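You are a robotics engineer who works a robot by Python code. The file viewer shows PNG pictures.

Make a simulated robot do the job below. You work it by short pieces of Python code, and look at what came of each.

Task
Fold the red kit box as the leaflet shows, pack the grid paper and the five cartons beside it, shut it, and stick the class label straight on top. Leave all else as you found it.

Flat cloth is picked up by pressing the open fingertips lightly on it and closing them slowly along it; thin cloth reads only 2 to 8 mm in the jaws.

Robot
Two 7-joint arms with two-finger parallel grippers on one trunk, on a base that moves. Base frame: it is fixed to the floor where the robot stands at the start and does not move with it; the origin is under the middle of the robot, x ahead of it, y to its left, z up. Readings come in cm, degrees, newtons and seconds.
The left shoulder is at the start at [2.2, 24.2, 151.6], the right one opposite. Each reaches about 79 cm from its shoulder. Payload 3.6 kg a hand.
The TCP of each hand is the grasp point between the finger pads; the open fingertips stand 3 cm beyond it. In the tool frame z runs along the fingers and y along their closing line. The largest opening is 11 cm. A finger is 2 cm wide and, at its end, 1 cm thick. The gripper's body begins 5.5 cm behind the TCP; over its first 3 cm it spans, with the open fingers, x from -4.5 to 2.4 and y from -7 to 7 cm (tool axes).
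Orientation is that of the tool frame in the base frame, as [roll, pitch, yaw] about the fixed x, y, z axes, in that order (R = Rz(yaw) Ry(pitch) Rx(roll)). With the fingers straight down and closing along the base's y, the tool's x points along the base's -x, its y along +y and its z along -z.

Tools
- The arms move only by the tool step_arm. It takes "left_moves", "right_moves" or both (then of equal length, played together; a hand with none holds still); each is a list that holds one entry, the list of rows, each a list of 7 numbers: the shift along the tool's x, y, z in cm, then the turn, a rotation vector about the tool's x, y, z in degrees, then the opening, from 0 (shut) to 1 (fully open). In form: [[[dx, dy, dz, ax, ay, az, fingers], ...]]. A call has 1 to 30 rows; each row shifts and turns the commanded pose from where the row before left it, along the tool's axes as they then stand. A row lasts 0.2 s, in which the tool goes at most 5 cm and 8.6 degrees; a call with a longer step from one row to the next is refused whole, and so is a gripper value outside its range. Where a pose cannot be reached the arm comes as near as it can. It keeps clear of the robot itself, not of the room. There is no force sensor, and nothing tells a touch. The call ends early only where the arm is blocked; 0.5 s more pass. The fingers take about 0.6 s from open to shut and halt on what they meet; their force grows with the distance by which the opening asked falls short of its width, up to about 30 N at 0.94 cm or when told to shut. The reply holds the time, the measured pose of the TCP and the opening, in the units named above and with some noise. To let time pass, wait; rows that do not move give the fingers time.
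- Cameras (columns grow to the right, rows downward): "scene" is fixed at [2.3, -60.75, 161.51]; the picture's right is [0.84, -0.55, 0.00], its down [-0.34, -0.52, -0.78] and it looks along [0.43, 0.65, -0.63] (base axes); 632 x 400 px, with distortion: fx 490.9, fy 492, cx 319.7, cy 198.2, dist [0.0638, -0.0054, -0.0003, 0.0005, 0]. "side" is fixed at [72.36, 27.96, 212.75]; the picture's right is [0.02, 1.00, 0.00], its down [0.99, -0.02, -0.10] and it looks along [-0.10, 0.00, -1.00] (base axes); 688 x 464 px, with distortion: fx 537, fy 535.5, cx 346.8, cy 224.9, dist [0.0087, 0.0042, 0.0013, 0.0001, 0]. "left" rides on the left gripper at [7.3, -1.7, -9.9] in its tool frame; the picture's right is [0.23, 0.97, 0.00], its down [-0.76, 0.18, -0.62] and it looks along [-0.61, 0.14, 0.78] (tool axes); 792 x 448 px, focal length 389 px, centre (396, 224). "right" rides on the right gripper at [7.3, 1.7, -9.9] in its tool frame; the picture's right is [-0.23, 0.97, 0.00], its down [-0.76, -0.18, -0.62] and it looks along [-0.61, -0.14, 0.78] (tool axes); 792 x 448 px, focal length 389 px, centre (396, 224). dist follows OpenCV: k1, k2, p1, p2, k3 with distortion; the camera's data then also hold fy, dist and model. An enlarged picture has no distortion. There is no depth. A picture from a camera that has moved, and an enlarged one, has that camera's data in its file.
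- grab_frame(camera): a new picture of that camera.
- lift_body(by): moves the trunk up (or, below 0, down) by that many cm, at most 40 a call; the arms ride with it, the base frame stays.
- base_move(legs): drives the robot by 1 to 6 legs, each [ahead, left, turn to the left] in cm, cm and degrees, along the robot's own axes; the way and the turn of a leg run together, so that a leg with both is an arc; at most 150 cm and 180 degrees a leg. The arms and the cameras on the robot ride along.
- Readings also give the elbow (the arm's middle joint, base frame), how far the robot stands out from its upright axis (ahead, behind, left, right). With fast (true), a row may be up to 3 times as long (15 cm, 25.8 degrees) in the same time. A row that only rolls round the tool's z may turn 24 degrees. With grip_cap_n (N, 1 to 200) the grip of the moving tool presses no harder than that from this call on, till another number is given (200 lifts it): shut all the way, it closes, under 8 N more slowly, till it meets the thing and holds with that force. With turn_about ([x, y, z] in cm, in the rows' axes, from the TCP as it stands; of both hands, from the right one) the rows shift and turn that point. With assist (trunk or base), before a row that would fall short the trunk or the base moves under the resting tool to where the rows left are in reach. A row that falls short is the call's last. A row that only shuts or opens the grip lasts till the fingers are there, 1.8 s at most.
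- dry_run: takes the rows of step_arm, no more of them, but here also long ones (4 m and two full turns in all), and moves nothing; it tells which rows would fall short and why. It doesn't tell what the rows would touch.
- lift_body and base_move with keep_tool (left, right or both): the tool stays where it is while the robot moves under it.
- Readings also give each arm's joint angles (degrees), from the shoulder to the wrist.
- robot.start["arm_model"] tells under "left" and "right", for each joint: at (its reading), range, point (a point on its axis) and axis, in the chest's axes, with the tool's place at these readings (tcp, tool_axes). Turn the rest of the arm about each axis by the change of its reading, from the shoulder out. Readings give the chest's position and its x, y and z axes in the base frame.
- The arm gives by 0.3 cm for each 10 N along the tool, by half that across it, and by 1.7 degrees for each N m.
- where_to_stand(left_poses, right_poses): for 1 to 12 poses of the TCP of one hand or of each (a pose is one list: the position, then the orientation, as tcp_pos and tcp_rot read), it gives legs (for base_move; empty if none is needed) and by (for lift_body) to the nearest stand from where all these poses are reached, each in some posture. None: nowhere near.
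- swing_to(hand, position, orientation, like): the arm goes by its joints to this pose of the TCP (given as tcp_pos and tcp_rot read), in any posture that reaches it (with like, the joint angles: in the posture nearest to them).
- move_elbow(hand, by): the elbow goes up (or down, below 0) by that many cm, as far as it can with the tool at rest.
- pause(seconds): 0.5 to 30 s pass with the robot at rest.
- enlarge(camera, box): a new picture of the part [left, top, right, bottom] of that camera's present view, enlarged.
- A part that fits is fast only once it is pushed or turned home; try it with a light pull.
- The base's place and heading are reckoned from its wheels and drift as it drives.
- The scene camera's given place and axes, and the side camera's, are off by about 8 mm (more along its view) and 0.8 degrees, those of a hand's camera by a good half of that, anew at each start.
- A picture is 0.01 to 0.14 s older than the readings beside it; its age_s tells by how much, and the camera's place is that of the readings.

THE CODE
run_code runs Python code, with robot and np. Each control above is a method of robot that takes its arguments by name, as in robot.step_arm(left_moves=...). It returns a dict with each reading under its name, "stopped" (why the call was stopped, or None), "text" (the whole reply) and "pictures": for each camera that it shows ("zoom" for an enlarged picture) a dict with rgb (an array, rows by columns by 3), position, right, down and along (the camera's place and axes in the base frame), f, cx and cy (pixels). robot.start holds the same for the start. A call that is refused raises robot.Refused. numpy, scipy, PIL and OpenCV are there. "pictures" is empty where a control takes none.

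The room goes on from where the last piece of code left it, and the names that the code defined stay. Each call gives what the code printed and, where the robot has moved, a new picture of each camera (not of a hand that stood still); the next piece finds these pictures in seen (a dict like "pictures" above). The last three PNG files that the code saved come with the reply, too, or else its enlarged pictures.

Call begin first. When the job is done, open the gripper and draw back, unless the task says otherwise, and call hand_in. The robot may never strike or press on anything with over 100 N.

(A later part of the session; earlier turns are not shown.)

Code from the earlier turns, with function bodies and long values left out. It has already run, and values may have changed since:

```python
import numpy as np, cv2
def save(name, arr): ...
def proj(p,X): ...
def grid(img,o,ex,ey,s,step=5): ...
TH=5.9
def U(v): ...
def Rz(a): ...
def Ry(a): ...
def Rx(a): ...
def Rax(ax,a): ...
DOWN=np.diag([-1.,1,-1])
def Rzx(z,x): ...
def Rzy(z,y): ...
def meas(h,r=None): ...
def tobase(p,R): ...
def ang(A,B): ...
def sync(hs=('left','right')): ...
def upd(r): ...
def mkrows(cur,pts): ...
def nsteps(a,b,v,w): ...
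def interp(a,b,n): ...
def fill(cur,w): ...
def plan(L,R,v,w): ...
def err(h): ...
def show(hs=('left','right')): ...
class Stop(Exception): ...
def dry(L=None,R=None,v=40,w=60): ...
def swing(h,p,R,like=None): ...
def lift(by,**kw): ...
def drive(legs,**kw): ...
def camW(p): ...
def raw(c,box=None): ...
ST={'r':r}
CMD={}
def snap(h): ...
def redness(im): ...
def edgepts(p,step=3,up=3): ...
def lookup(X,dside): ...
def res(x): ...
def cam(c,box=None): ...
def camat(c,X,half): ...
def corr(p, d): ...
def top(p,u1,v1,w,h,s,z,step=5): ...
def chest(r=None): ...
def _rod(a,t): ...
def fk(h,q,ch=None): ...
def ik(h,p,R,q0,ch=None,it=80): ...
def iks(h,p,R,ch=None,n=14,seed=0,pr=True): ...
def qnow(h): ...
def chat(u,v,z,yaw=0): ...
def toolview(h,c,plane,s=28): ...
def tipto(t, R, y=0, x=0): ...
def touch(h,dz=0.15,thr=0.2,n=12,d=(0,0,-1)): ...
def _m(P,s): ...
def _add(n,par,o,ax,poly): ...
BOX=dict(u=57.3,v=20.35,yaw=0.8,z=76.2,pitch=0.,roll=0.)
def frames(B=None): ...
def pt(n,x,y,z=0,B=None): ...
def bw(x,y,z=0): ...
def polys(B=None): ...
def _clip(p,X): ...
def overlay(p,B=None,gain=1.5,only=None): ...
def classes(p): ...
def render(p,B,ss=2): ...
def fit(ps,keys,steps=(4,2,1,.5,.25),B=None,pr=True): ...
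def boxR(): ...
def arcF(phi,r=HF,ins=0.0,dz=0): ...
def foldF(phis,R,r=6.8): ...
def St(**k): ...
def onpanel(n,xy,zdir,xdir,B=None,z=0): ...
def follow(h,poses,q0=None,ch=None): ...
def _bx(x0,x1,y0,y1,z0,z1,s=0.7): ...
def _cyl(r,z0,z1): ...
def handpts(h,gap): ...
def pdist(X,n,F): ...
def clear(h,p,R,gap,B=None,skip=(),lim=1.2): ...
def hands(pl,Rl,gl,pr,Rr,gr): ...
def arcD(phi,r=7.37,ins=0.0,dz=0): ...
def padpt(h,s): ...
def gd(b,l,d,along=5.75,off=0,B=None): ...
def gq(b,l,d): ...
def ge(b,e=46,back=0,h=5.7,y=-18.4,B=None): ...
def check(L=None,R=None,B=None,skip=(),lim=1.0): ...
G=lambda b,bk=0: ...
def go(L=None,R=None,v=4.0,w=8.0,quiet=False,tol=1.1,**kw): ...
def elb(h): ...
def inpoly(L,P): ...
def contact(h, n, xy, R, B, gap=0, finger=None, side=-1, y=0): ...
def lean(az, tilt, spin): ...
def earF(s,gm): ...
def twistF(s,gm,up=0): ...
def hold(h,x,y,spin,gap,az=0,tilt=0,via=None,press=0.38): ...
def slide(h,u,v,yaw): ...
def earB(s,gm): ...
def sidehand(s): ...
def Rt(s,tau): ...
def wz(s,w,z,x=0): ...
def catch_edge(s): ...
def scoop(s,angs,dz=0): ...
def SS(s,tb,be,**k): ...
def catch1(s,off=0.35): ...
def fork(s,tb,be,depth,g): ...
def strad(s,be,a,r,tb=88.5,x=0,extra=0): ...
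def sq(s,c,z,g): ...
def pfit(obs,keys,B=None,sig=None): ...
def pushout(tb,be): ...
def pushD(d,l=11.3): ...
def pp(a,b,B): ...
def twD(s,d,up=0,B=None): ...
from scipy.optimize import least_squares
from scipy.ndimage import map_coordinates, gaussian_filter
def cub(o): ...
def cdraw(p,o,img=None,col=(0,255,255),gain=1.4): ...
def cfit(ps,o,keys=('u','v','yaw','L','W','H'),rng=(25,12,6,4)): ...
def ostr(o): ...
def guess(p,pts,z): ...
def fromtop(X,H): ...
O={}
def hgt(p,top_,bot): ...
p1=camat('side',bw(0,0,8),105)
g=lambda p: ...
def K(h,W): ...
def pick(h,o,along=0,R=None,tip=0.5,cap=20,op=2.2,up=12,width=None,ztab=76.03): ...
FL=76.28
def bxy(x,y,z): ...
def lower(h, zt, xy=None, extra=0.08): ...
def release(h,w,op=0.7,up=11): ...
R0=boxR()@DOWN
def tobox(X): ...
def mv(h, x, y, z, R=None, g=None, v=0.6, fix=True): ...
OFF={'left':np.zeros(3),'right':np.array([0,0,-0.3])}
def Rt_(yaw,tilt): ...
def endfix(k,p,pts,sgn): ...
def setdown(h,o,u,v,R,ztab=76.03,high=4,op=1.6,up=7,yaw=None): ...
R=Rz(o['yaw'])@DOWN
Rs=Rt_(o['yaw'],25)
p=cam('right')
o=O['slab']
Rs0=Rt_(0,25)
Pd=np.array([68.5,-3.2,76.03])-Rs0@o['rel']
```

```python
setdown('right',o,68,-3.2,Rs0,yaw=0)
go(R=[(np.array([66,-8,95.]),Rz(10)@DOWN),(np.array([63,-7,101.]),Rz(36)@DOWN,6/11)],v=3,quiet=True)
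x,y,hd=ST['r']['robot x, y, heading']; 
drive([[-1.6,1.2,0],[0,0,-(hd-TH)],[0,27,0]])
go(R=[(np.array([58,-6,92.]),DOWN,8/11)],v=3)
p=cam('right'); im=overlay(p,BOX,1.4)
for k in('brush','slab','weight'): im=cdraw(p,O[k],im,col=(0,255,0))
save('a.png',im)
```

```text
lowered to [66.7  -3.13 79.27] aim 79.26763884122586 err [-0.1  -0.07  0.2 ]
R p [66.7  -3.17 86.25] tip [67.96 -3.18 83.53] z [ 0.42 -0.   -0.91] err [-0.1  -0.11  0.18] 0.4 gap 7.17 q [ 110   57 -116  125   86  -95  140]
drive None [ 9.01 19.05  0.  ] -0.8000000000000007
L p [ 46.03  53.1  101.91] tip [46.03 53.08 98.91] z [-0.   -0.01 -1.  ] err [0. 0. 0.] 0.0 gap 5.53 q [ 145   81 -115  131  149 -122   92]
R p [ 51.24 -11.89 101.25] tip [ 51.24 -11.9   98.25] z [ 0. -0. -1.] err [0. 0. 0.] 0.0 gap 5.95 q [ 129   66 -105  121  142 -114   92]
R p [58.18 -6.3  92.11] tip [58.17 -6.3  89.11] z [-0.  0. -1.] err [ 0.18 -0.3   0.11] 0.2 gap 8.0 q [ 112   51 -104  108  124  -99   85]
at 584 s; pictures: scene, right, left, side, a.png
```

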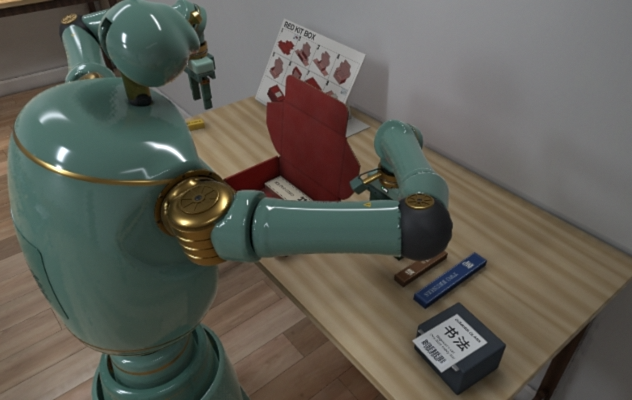

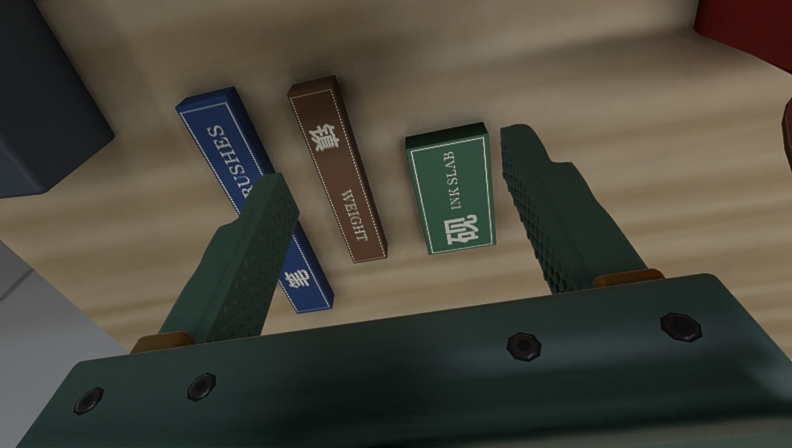

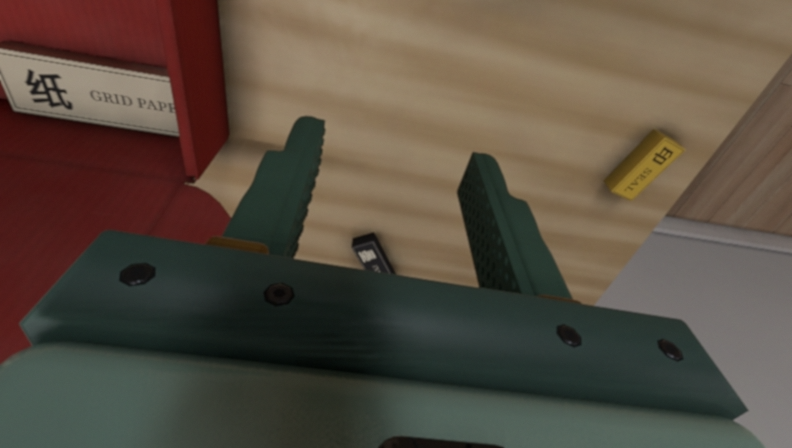

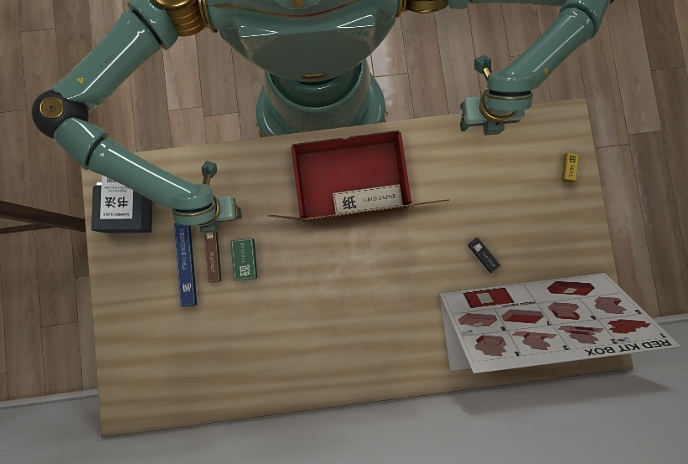

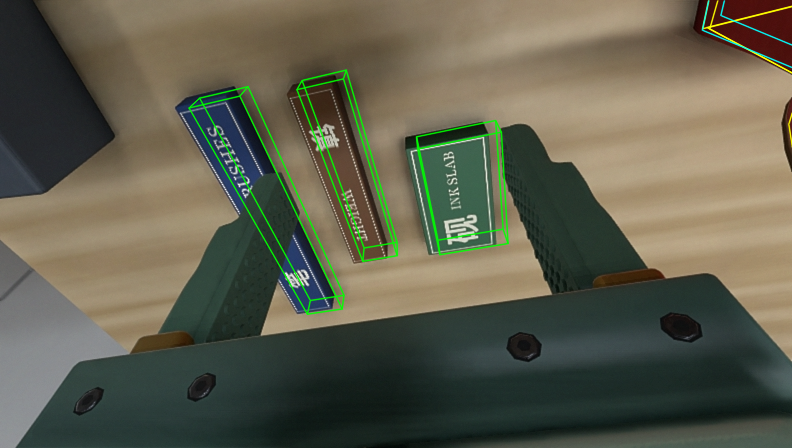

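```python
def topfix(k,p,pts):
    o=O[k]; f=fromtop(guess(p,pts,o.get('z',76.03)+o['H']),o['H']); print(k,ostr(f)); o.update(u=f['u'],v=f['v'],yaw=f['yaw'])
topfix('slab',p,[(406,148),(429,255),(496,246),(488,133)])
topfix('weight',p,[(289,98),(354,265),(386,260),(333,87)])
topfix('brush',p,[(176,108),(297,315),(332,308),(229,98)])
o=O['slab']; o['W']=5.57
go(R=[(np.array([o['u']-1.6,o['v'],88.]),Rz(o['yaw'])@DOWN)],v=3,quiet=True)
pick('right',o,along=-1.6,tip=0.65,cap=25,up=3,op=2.0)
W=[(np.array([52,-4,92.]),R0),(bxy(-4,-7.8,91.5),R0)]
check(R=W+[(bxy(-4,-7.8,FL+3.8),R0),(bxy(1.7,-7.8,FL+3.8),R0)],lim=1.5)
go(R=W,v=3)
p=cam('right'); save('a.png',overlay(p,BOX,1.4)); save('b.png',overlay(camat('side',bw(0,0,4),80),BOX,1.5))
```

```text
slab u 67.93 v -3.99 yaw -0.65 L 10.15 W 5.52 H 1.85
weight u 65.32 v -11.79 yaw -0.81 L 14.94 W 2.86 H 1.70
brush u 67.45 v -18.68 yaw -0.51 L 20.93 W 3.61 H 1.70
R p [66.47 -4.09 79.66] tip [66.48 -4.08 76.66] z [ 0.  0. -1.] err [ 0.13 -0.25 -0.12] 0.2 gap 5.59 q [  94   35 -102   79  112  -87   70]
rel [-1.45  0.    3.63]
R p [66.47 -4.12 82.63] tip [66.47 -4.12 79.63] z [ 0.  0. -1.] err [ 0.14 -0.15 -0.05] 0.2 gap 5.59 q [  98   36 -101   82  115  -90   72]
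n 39 hands 24.8 {'r:f1-table': (1.0, 34), 'r:f1-base': (0.9, 34), 'r:f0-table': (1.0, 34), 'r:f0-base': (0.9, 34), 'r:rail-feR': (1.4, 34), 'r:rail-sR': (1.0, 34), 'r:rail-bR': (1.0, 34), 'r:rail-iR': (1.0, 34), 'r:rail-beR': (1.2, 38)}
R p [47.   16.9  91.49] tip [47.01 16.91 88.49] z [ 0.  0. -1.] err [ 0.08 -0.25 -0.01] 0.3 gap 5.59 q [ 114   15 -104  117  122  -89  123]
at 595 s; pictures: scene, right, side, a.png, b.png
```

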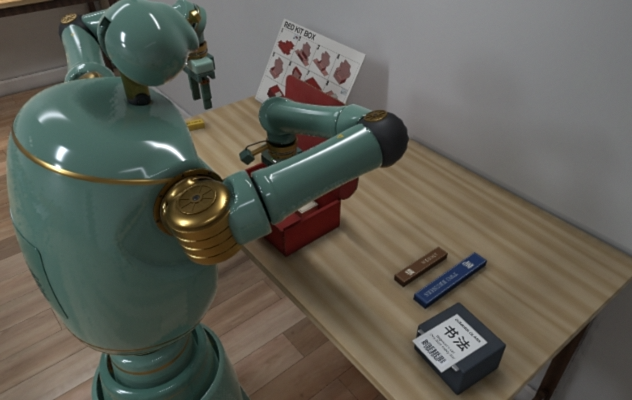

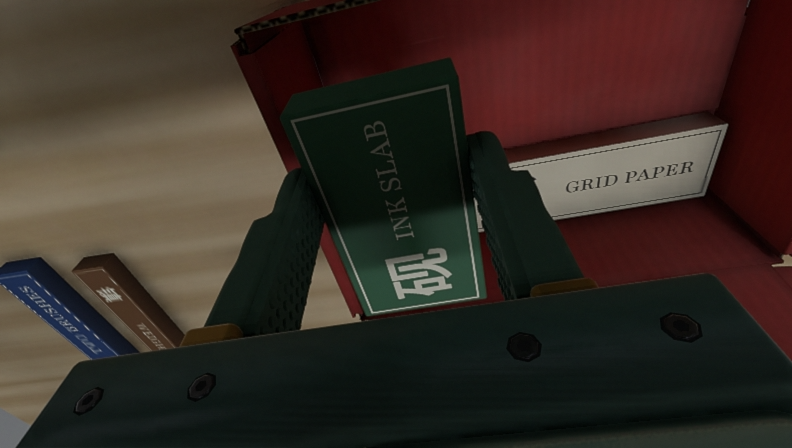

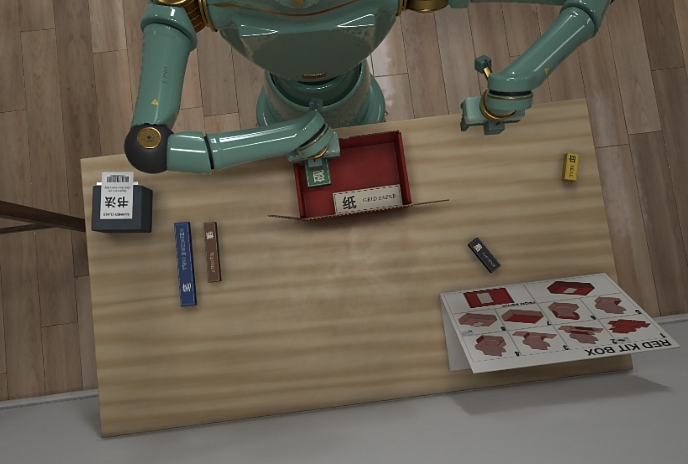

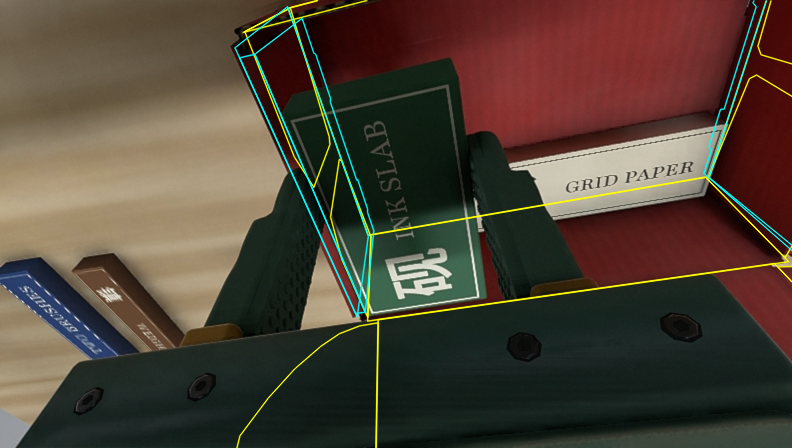

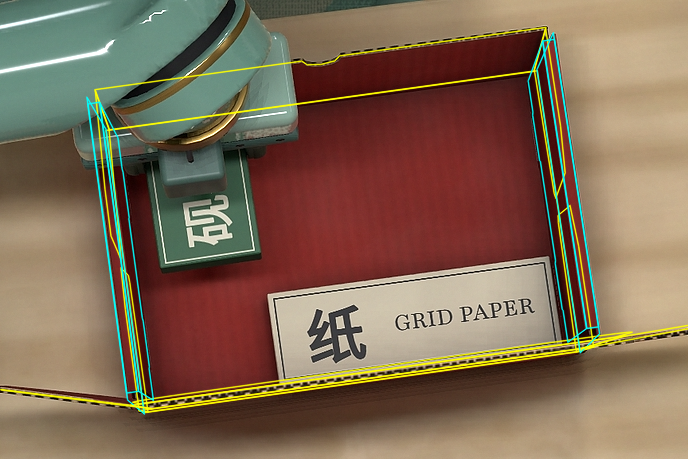

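```python
OFF['right']=err('right')[0].copy()
print(mv('right',-4,-7.8,6,v=1.5)); print(mv('right',-4,-7.8,2,v=1)); print(mv('right',-4,-7.8,0.95,v=0.4))
p=cam('right'); save('a.png',np.clip(cam('right',[330,150,600,330])['rgb']*1.8,0,255).astype(np.uint8)); pz=camat('side',bw(1,-6,2),35); save('b.png',np.clip(pz['rgb']*1.7,0,255).astype(np.uint8))
```

```text
[-4.09 -7.78  5.94]
[-4.03 -7.73  1.93]
[-3.92 -7.76  1.13]
at 599 s; pictures: scene, right, side, a.png, b.png
```

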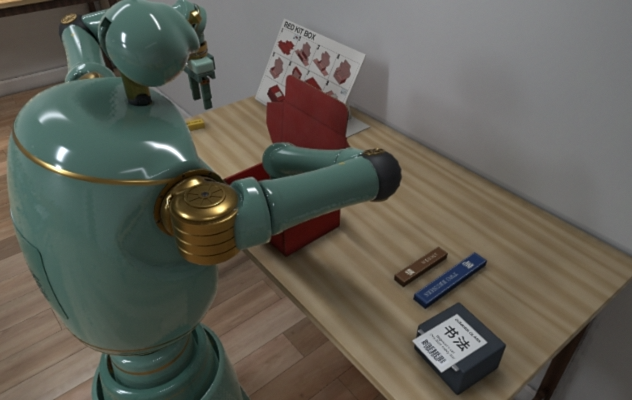

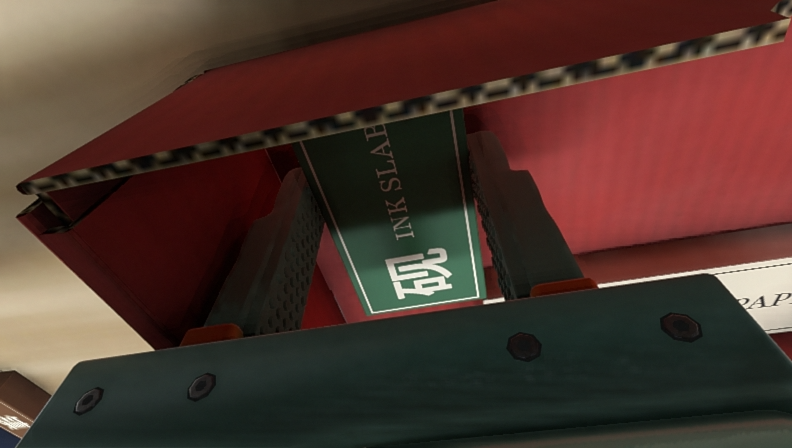

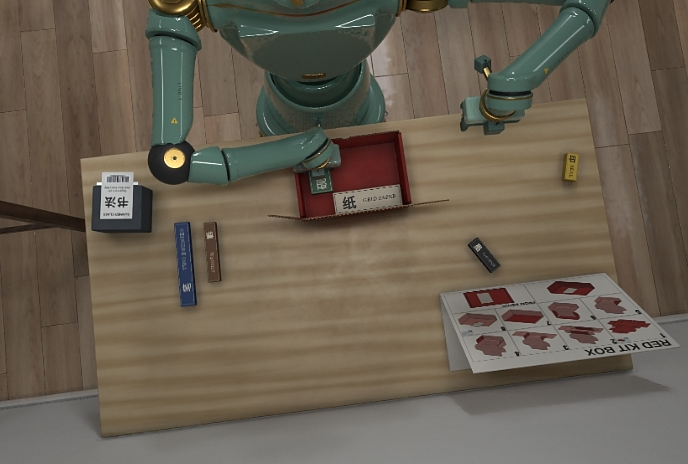

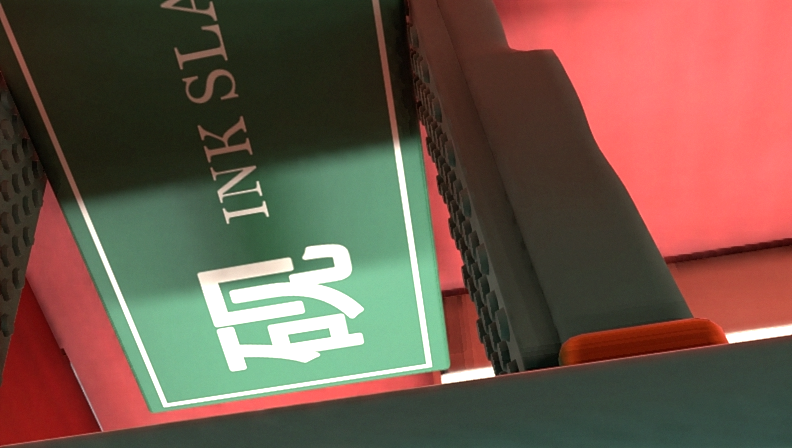

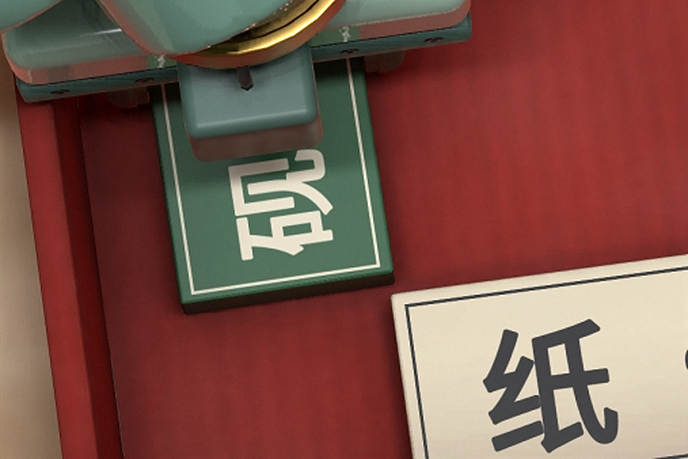

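```python
print(mv('right',-3.9,-8.1,0.95,v=0.2)); print(mv('right',-2.8,-8.1,0.95,v=0.3))
pz=camat('side',bw(3,-6,2),35); save('a.png',np.clip(pz['rgb']*1.7,0,255).astype(np.uint8))
```

```text
[-3.94 -8.09  0.91]
[-2.81 -8.09  0.9 ]
at 601 s; pictures: scene, right, side, a.png
```

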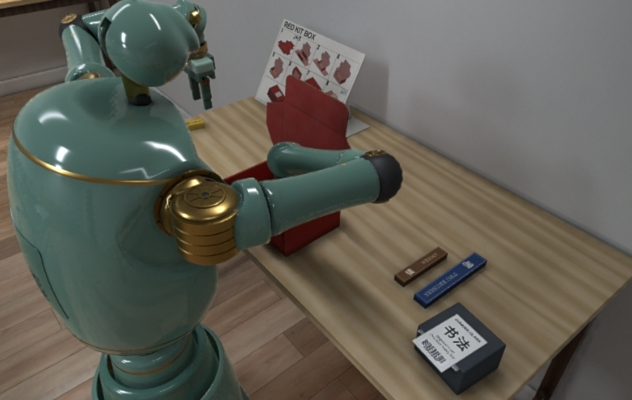

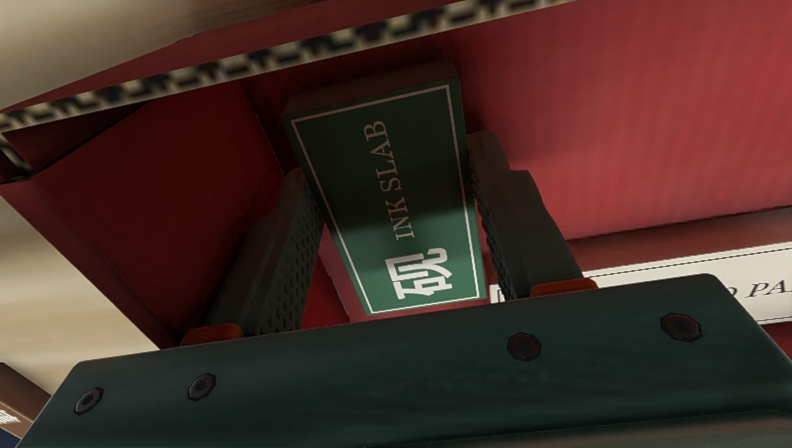

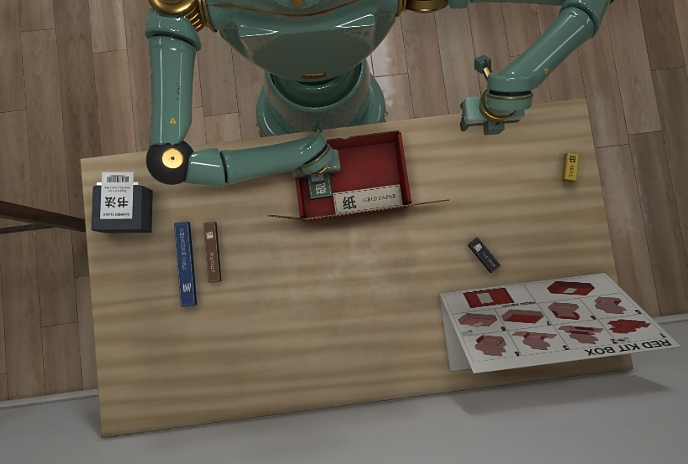

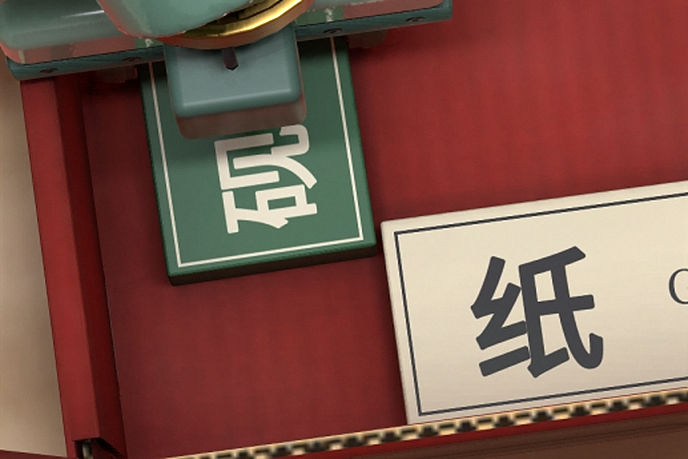

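```python
print(mv('right',1.6,-8.07,0.9,v=0.5)); print(mv('right',1.8,-8.07,0.55,v=0.2))
P=CMD['right'][0].copy(); dy=boxR()@[0,0.15,0]
go(R=[(P,None,5.45/11),(P+dy,None,6.15/11),(P+dy,None,6.15/11)],quiet=True)
go(R=[(P+dy+[0,0,2.5],None)],v=0.6,quiet=True); go(R=[(P+dy*6+[0,0,12],None)],v=2,quiet=True)
go(R=[(bxy(-1,-10,93),None),(np.array([52,-6,93.]),DOWN,5.2/11)],v=3,quiet=True)
pz=camat('side',bw(0,0,4),80); save('a.png',overlay(pz,BOX,1.5))
# left hand goes to look at the ink stick
o=O['stick']; Rk=Rz(o['yaw'])@DOWN
W=[(np.array([55,56,97.]),DOWN),(np.array([o['u']-2,o['v']-1,88.]),Rk,5.2/11)]
check(L=W,lim=3); dry(L=W+[(np.array([o['u'],o['v'],79.5]),Rk)])
```

```text
[ 1.51 -8.09  0.84]
[ 1.93 -8.03  0.72]
n 21 hands 47.9 {'l:cam-dL': (2.9, 18)}
every row is in reach
at 610 s; pictures: scene, right, side, a.png
```

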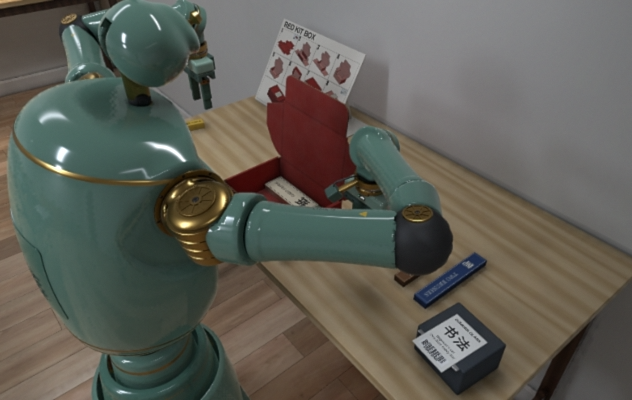

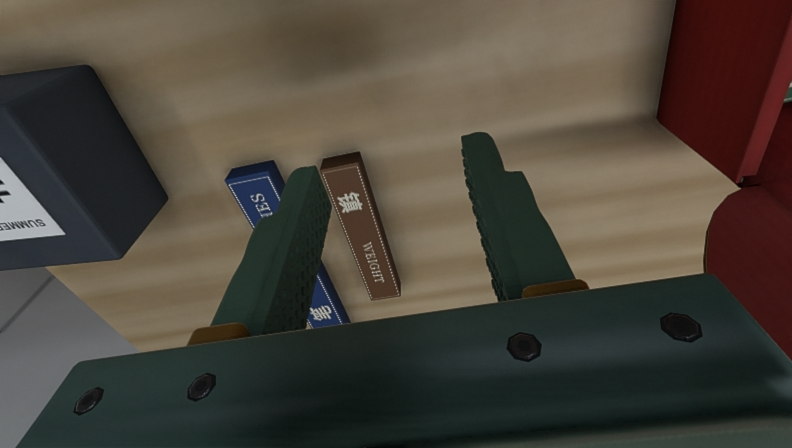

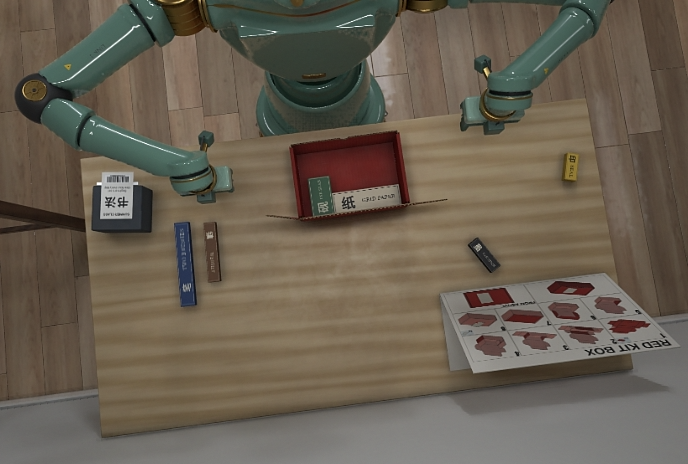

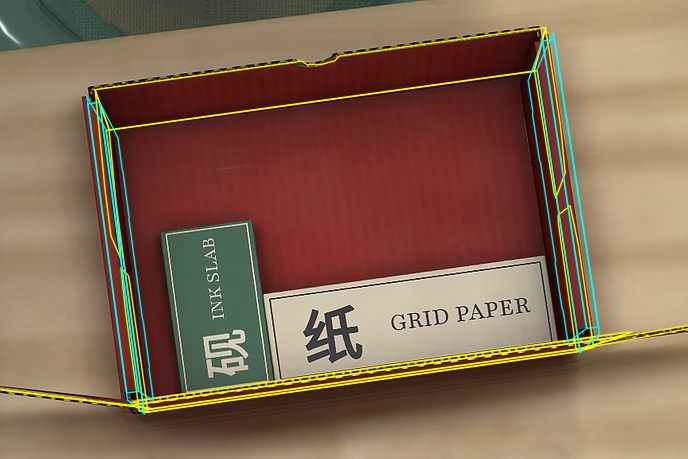

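```python
src9='''
def rimpts():
    g=np.array([(x,y) for x in np.arange(-10.2,8.0,0.12) for y in np.arange(-14.6,14.61,0.12) if (abs(y)>12.2 or x<-8.4)])
    return g
RIM=rimpts()
def samp(p,X,sig=1.2):
    key='_g%g'%sig
    if key not in p: p[key]=gaussian_filter(p['rgb'].astype(float),(sig,sig,0))
    q=proj(p,X); V=np.stack([map_coordinates(p[key][...,k],[q[:,1],q[:,0]],order=1,mode='nearest') for k in range(3)],1)
    return V
def rimX(u,v,yaw,z=84.65): return np.c_[RIM,np.zeros(len(RIM))]@Rz(yaw).T+[u,v,z]
def feat(V): L=np.log(V+8); return np.c_[L[:,0]-L[:,1],0.35*(L.mean(1)-np.median(L.mean(1)))]
def reg(setit=True,p=None):
    p=p or camat('side',bw(0,0,8),105); x=np.array([BOX['u'],BOX['v'],BOX['yaw']])
    for sig in(6,3,1.5):
        ref=feat(samp(REFP,rimX(*REFB),sig))
        sol=least_squares(lambda x:(feat(samp(p,rimX(*x),sig))-ref).ravel(),x,loss='cauchy',f_scale=0.06,diff_step=None,x_scale=[1,1,3],max_nfev=30); x=sol.x
    print('reg u %.2f v %.2f yaw %.2f  (moved %.2f %.2f %.2f) res %.3f'%(*x,*(x-[BOX['u'],BOX['v'],BOX['yaw']]),np.median(abs(sol.fun))))
    if setit: BOX.update(u=x[0],v=x[1],yaw=x[2])
    return p
'''
open('lib9.py','w').write(src9); exec(src9)
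REFP=p1; REFB=(50.68,25.07,1.75)
reg(); print(tobox(guess(pz,[(161,233),(252,222)],FL+1.85)),tobox(guess(pz,[(264,295),(545,256)],FL+2)))
W=[(np.array([55,58,97.]),DOWN),(np.array([o['u']-1,o['v']+0.5,88.]),Rk,5.2/11)]
check(L=W,lim=3); go(L=W,v=3)
p=cam('left'); save('a.png',cdraw(p,o)); print(elb('left'))
```

```text
reg u 50.77 v 24.70 yaw 1.66  (moved 0.09 -0.37 -0.09) res 0.012
[[ -1.65 -10.3    1.93]
 [ -1.55  -4.84   1.93]] [[ 2.93 -4.73  2.08]
 [ 2.91 12.17  2.08]]
n 22 hands 48.2 {}
L p [72.12 56.62 88.22] tip [72.12 56.62 85.22] z [-0.  0. -1.] err [-0.25 -0.25  0.22] 0.3 gap 5.26 q [ 111   42 -116   61  132  -90   75]
[ 44.29  61.74 114.  ]
at 613 s; pictures: scene, left, side, a.png
```

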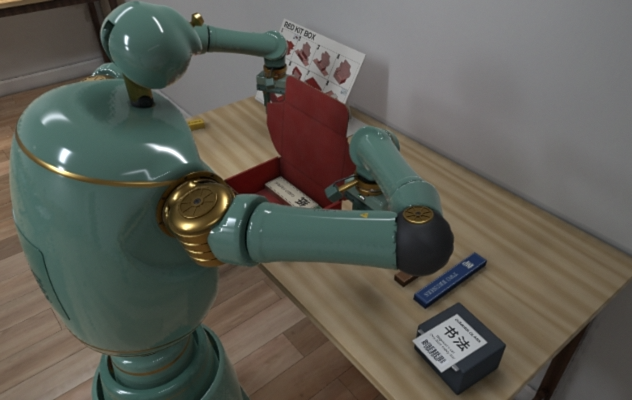

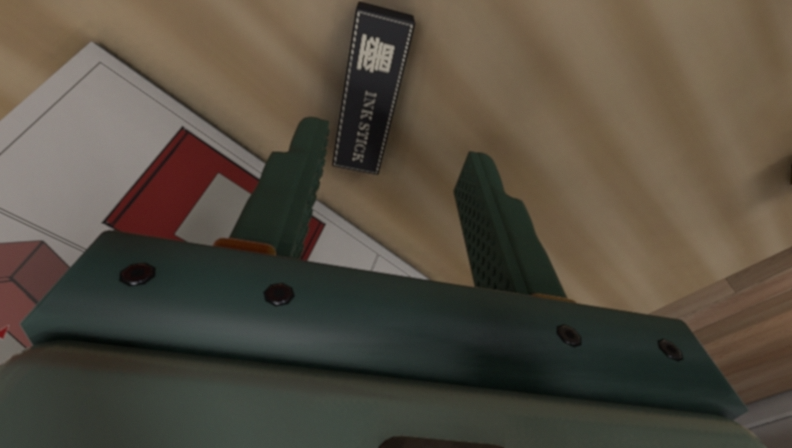

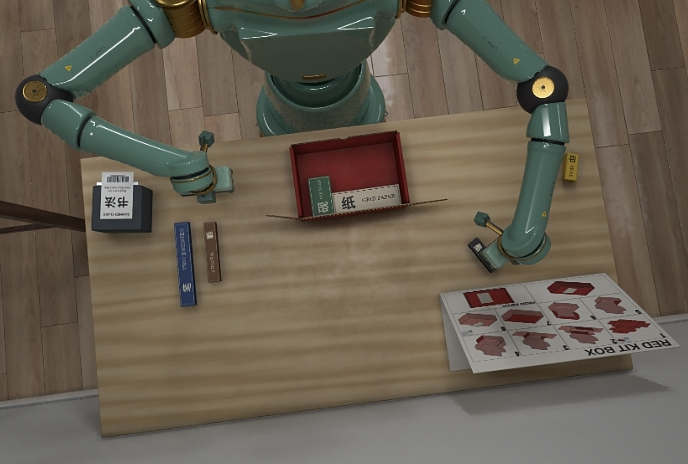

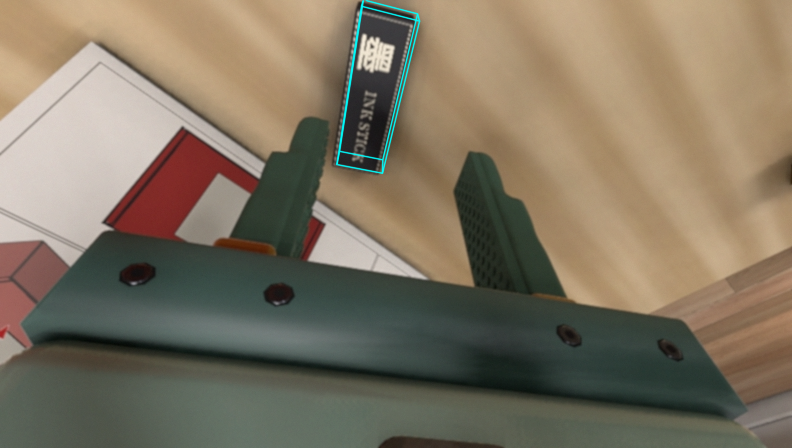

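```python
topfix('stick',p,[(356,11),(332,167),(380,175),(415,25)]); o['L']=9; o['W']=2.95
pick('left',o,cap=20,up=7,tip=0.55)
Rm90=boxR()@Rz(-90)@DOWN
W=[(np.array([62,60,90.]),Rz(10)@DOWN),(np.array([49,54,92.]),Rz(-40)@DOWN),(bxy(-1,10,92),Rm90),(bxy(-0.2,0.3,90),Rm90)]
check(L=W+[(bxy(-0.2,0.3,FL+3.6),Rm90)],lim=2); dry(L=W+[(bxy(-0.2,0.3,FL+3.6),Rm90)])
```

```text
stick u 73.67 v 56.35 yaw 32.28 L 8.90 W 2.99 H 1.70
L p [73.65 56.16 79.7 ] tip [73.65 56.15 76.7 ] z [-0. -0. -1.] err [-0.03 -0.41  0.22] 0.2 gap 2.87 q [  98   35 -114   46  130  -82   65]
rel [-0.12  0.    3.67]
L p [73.53 56.3  86.69] tip [73.52 56.3  83.69] z [-0. -0. -1.] err [-0.14 -0.05  0.11] 0.2 gap 2.87 q [ 106   38 -113   53  132  -90   72]
n 46 hands 20.4 {'l:f1-table': (0.8, 45), 'l:f1-base': (0.7, 45), 'l:f0-table': (0.8, 45), 'l:f0-base': (0.7, 45)}
every row is in reach
at 620 s; pictures: scene, left, side
```

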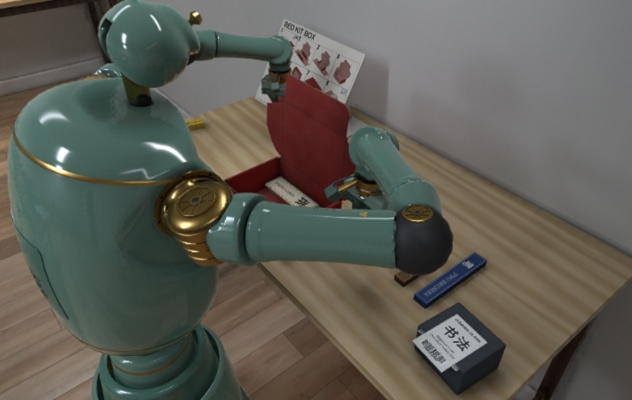

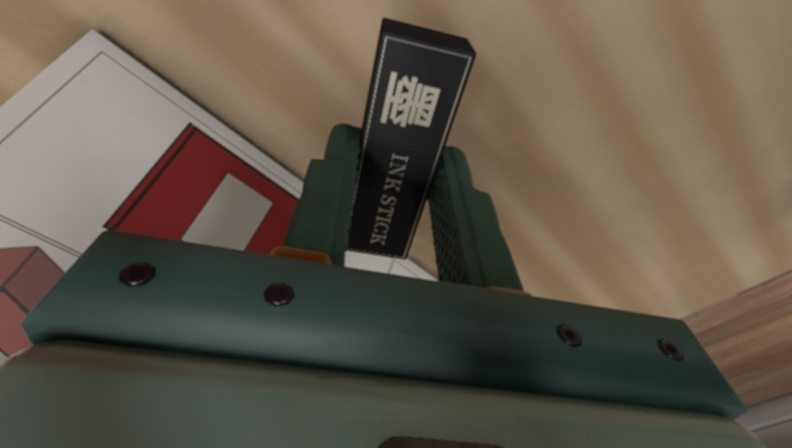

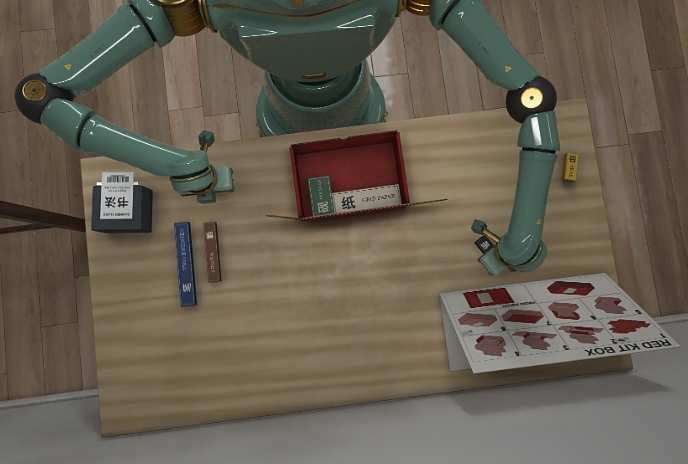

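```python
go(L=W,v=3,quiet=True); OFF['left']=err('left')[0].copy()
print(mv('left',-0.3,0.5,3,v=1.5)); print(mv('left',-0.3,0.5,1.0,v=0.7))
pz=camat('side',bw(0,0,2),50); save('a.png',np.clip(pz['rgb']*1.7,0,255).astype(np.uint8))
```

```text
[-0.51  0.65  3.03]
[-0.33  0.62  1.04]
at 627 s; pictures: scene, left, side, a.png
```

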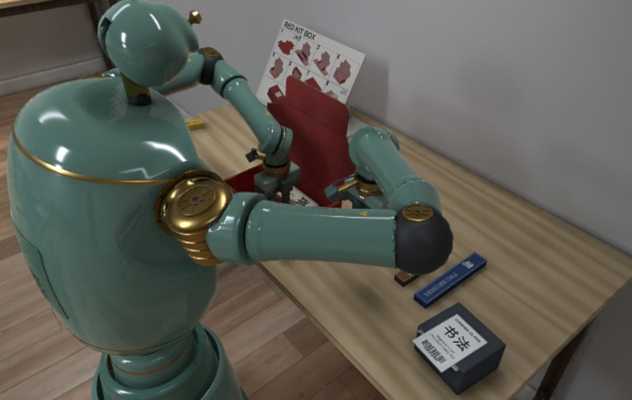

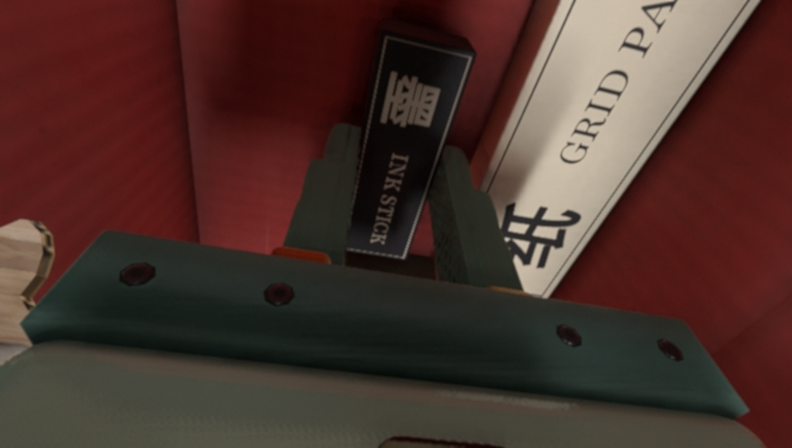

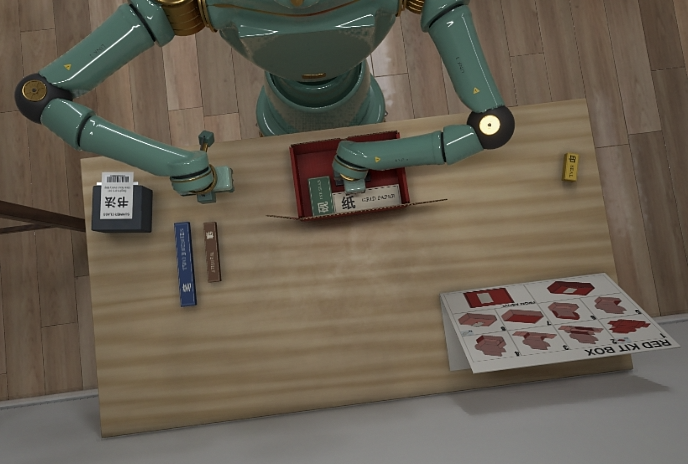

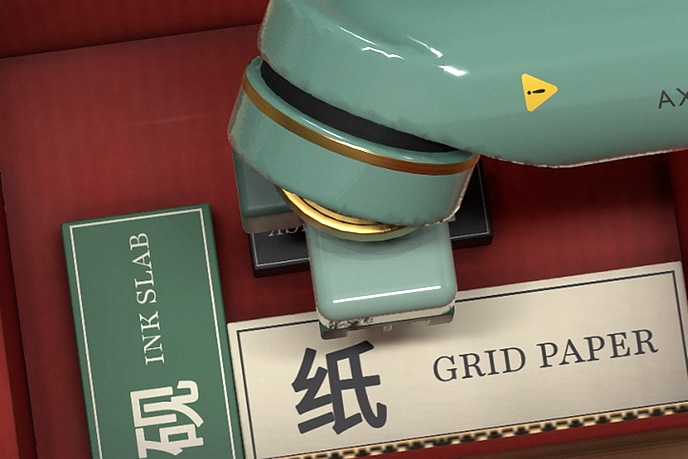

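```python
print(mv('left',-0.2,-0.3,0.9,v=0.3)); print(mv('left',-0.2,-0.3,0.55,v=0.2))
release('left',2.95,op=0.7,up=12)
o=O['seal']; Rk=Rz(o['yaw'])@DOWN
W=[(bxy(-2,12,93),Rm90,5.2/11),(np.array([49,58,93.]),Rz(-40)@DOWN),(np.array([o['u']-1,o['v'],88.]),Rk)]
check(L=W,lim=2); go(L=W,v=4)
p=cam('left'); save('a.png',cdraw(p,o)); pz=reg(); save('b.png',np.clip(pz['rgb']*1.5,0,255).astype(np.uint8))
```

```text
[-0.34 -0.41  0.91]
[-0.3  -0.23  0.72]
L p [50.57 24.51 91.84] tip [50.57 24.52 88.84] z [ 0.  0. -1.] err [-0.13 -0.21  0.2 ] 0.2 gap 3.65 q [ 114   24 -104  117  123  -92   30]
n 40 hands 21.6 {}
L p [52.48 80.93 87.98] tip [52.49 80.95 84.98] z [ 0.  0. -1.] err [-0.07 -0.2  -0.02] 0.4 gap 5.16 q [ 111   86 -108   77  122  -96    7]
reg u 50.77 v 24.71 yaw 1.64  (moved 0.00 0.01 -0.02) res 0.015
at 638 s; pictures: scene, left, side, a.png, b.png
```

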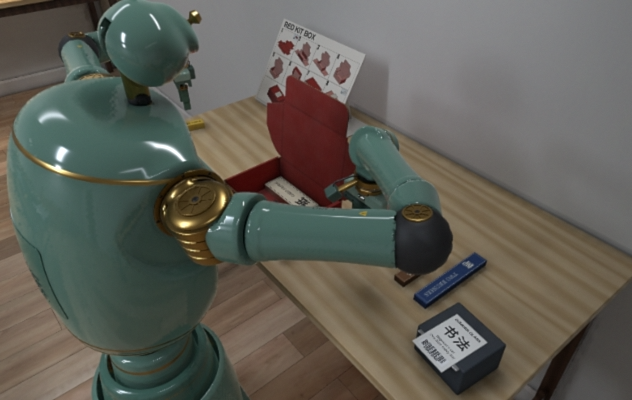

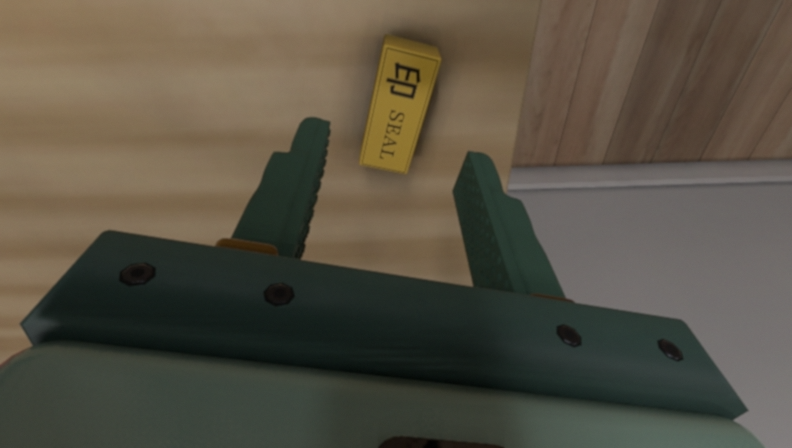

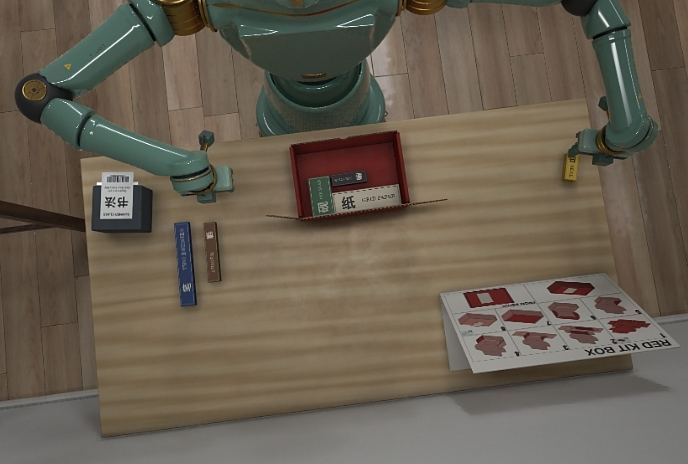

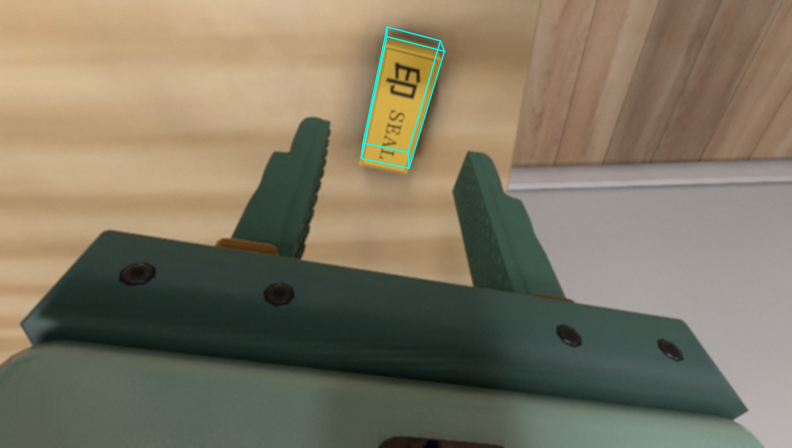

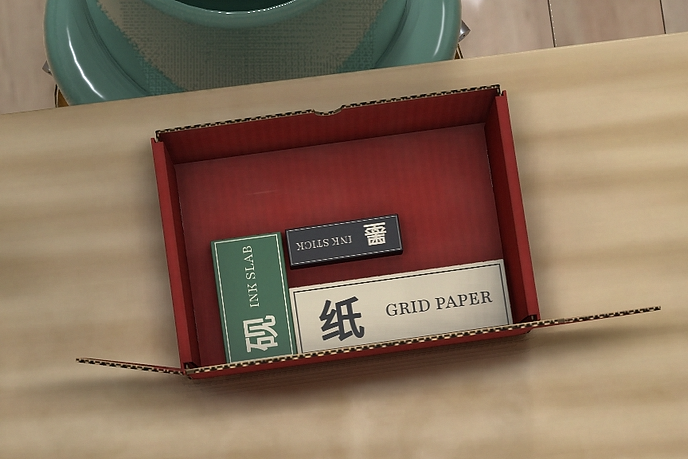

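```python
print(tobox(guess(pz,[(286,230),(398,215)],FL+1.7)))
topfix('seal',p,[(384,44),(360,165),(408,174),(441,59)]); o['L']=7; o['W']=2.95
pick('left',o,cap=20,up=7,tip=0.55)
W=[(np.array([49,58,92.]),Rz(-50)@DOWN),(bxy(-1,10,92),Rm90),(bxy(-0.3,8.3,90),Rm90)]
check(L=W+[(bxy(-0.3,8.3,FL+3.6),Rm90)],lim=1.5)
go(L=W,v=3.5,quiet=True); OFF['left']=err('left')[0].copy()
print(mv('left',-0.3,8.3,5,v=1.5)); print(mv('left',-0.3,8.3,3.0,v=0.7))
pz=camat('side',bw(0,6,2),45); save('a.png',np.clip(pz['rgb']*1.7,0,255).astype(np.uint8))
p=cam('left'); pm,Rm=meas('left'); c=pm+Rm@o['rel']; save('b.png',cdraw(p,dict(o,u=c[0],v=c[1],z=c[2],yaw=91.65)))
```

```text
[[-1.8  -4.37  1.78]
 [-1.77  4.52  1.78]]
seal u 53.97 v 81.04 yaw -13.68 L 7.02 W 2.98 H 2.00
L p [53.85 81.06 79.75] tip [53.84 81.07 76.75] z [-0.  0. -1.] err [-0.14 -0.17  0.24] 0.2 gap 2.94 q [  98   78 -111   67  122  -78   -3]
rel [-0.13  0.    3.72]
L p [53.77 80.71 86.68] tip [53.77 80.72 83.68] z [-0.  0. -1.] err [-0.19 -0.33  0.1 ] 0.2 gap 2.94 q [ 106   83 -106   73  122  -94    5]
n 42 hands 28.4 {'l:f1-table': (0.8, 41), 'l:f1-base': (0.7, 41), 'l:f0-table': (0.8, 41), 'l:f0-base': (0.7, 41)}
[-0.32  8.15  5.11]
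[-0.37  8.45  2.88]
at 651 s; pictures: scene, left, side, a.png, b.png
```

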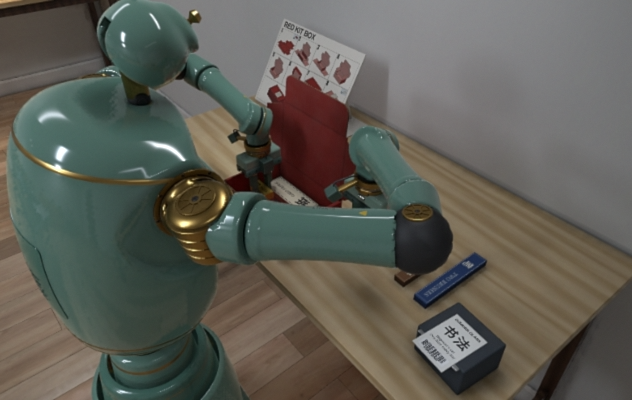

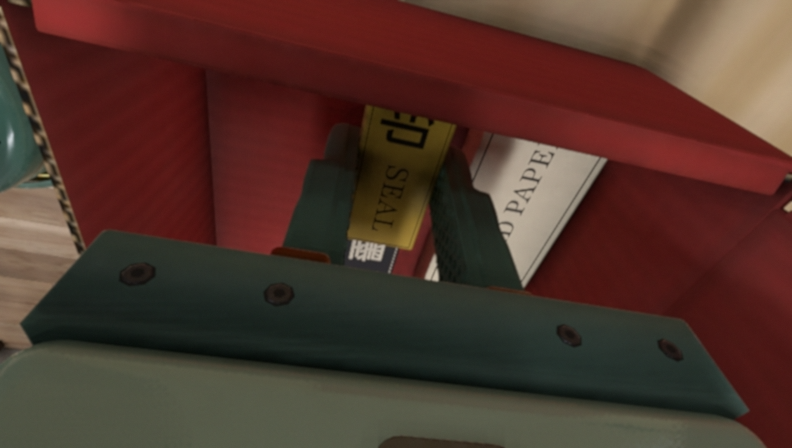

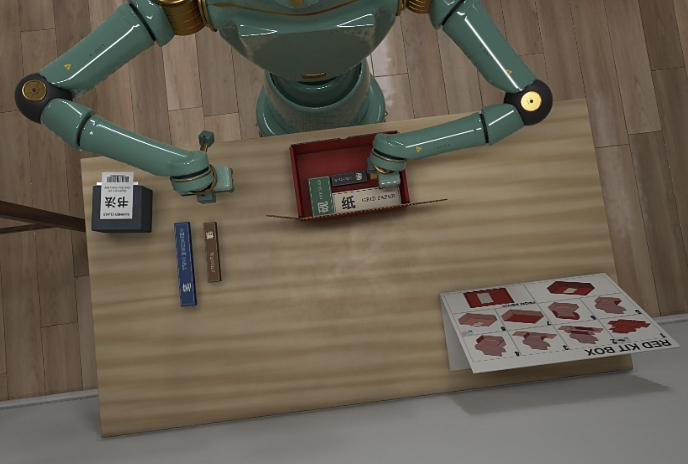

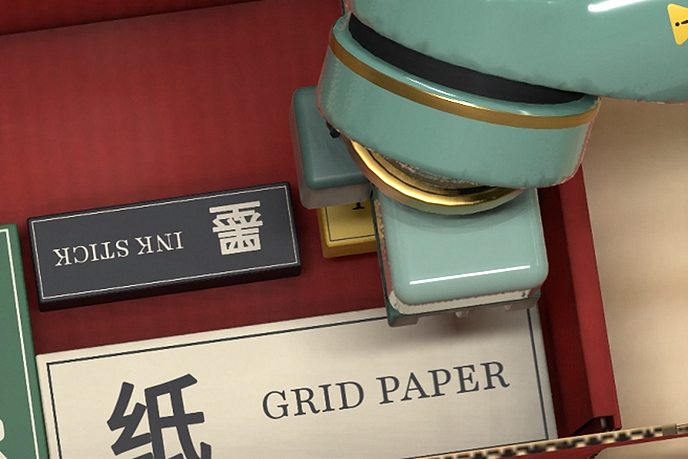

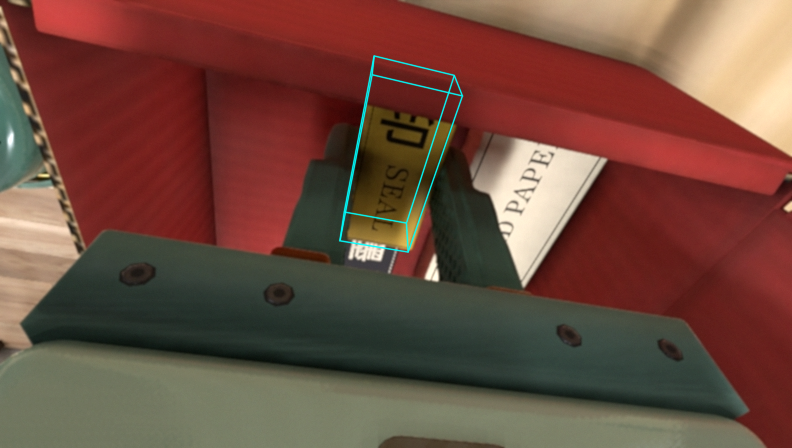

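```python
print(mv('left',-0.3,8.2,1.0,v=0.6)); print(mv('left',-0.3,7.5,0.9,v=0.2)); print(mv('left',-0.3,7.5,0.6,v=0.2))
release('left',2.95,op=0.7,up=12)
go(L=[(bxy(-2,14,94),Rm90,6/11),(np.array([48,52,96.]),DOWN)],v=4,quiet=True)
pz=reg(); save('a.png',np.clip(camat('side',bw(0,0,4),70)['rgb']*1.6,0,255).astype(np.uint8))
o=O['weight']; o['W']=2.93
go(R=[(np.array([o['u']-1,o['v'],87.]),Rz(o['yaw'])@DOWN,5/11)],v=3)
p=cam('right'); save('b.png',cdraw(p,o))
```

```text
[-0.27  8.2   1.18]
[-0.27  7.68  0.84]
[-0.24  7.48  0.67]
L p [50.12 32.13 91.71] tip [50.12 32.13 88.71] z [-0.  0. -1.] err [-0.22 -0.14 -0.13] 0.1 gap 3.66 q [ 111   40 -102  125  121  -98   27]
reg u 50.77 v 24.71 yaw 1.65  (moved -0.00 0.00 0.01) res 0.014
R p [ 64.55 -11.97  86.83] tip [ 64.56 -11.97  83.83] z [ 0. -0. -1.] err [ 0.23 -0.18 -0.17] 0.3 gap 5.01 q [ 105   49 -103   89  120  -94   68]
at 662 s; pictures: scene, right, left, side, a.png, b.png
```

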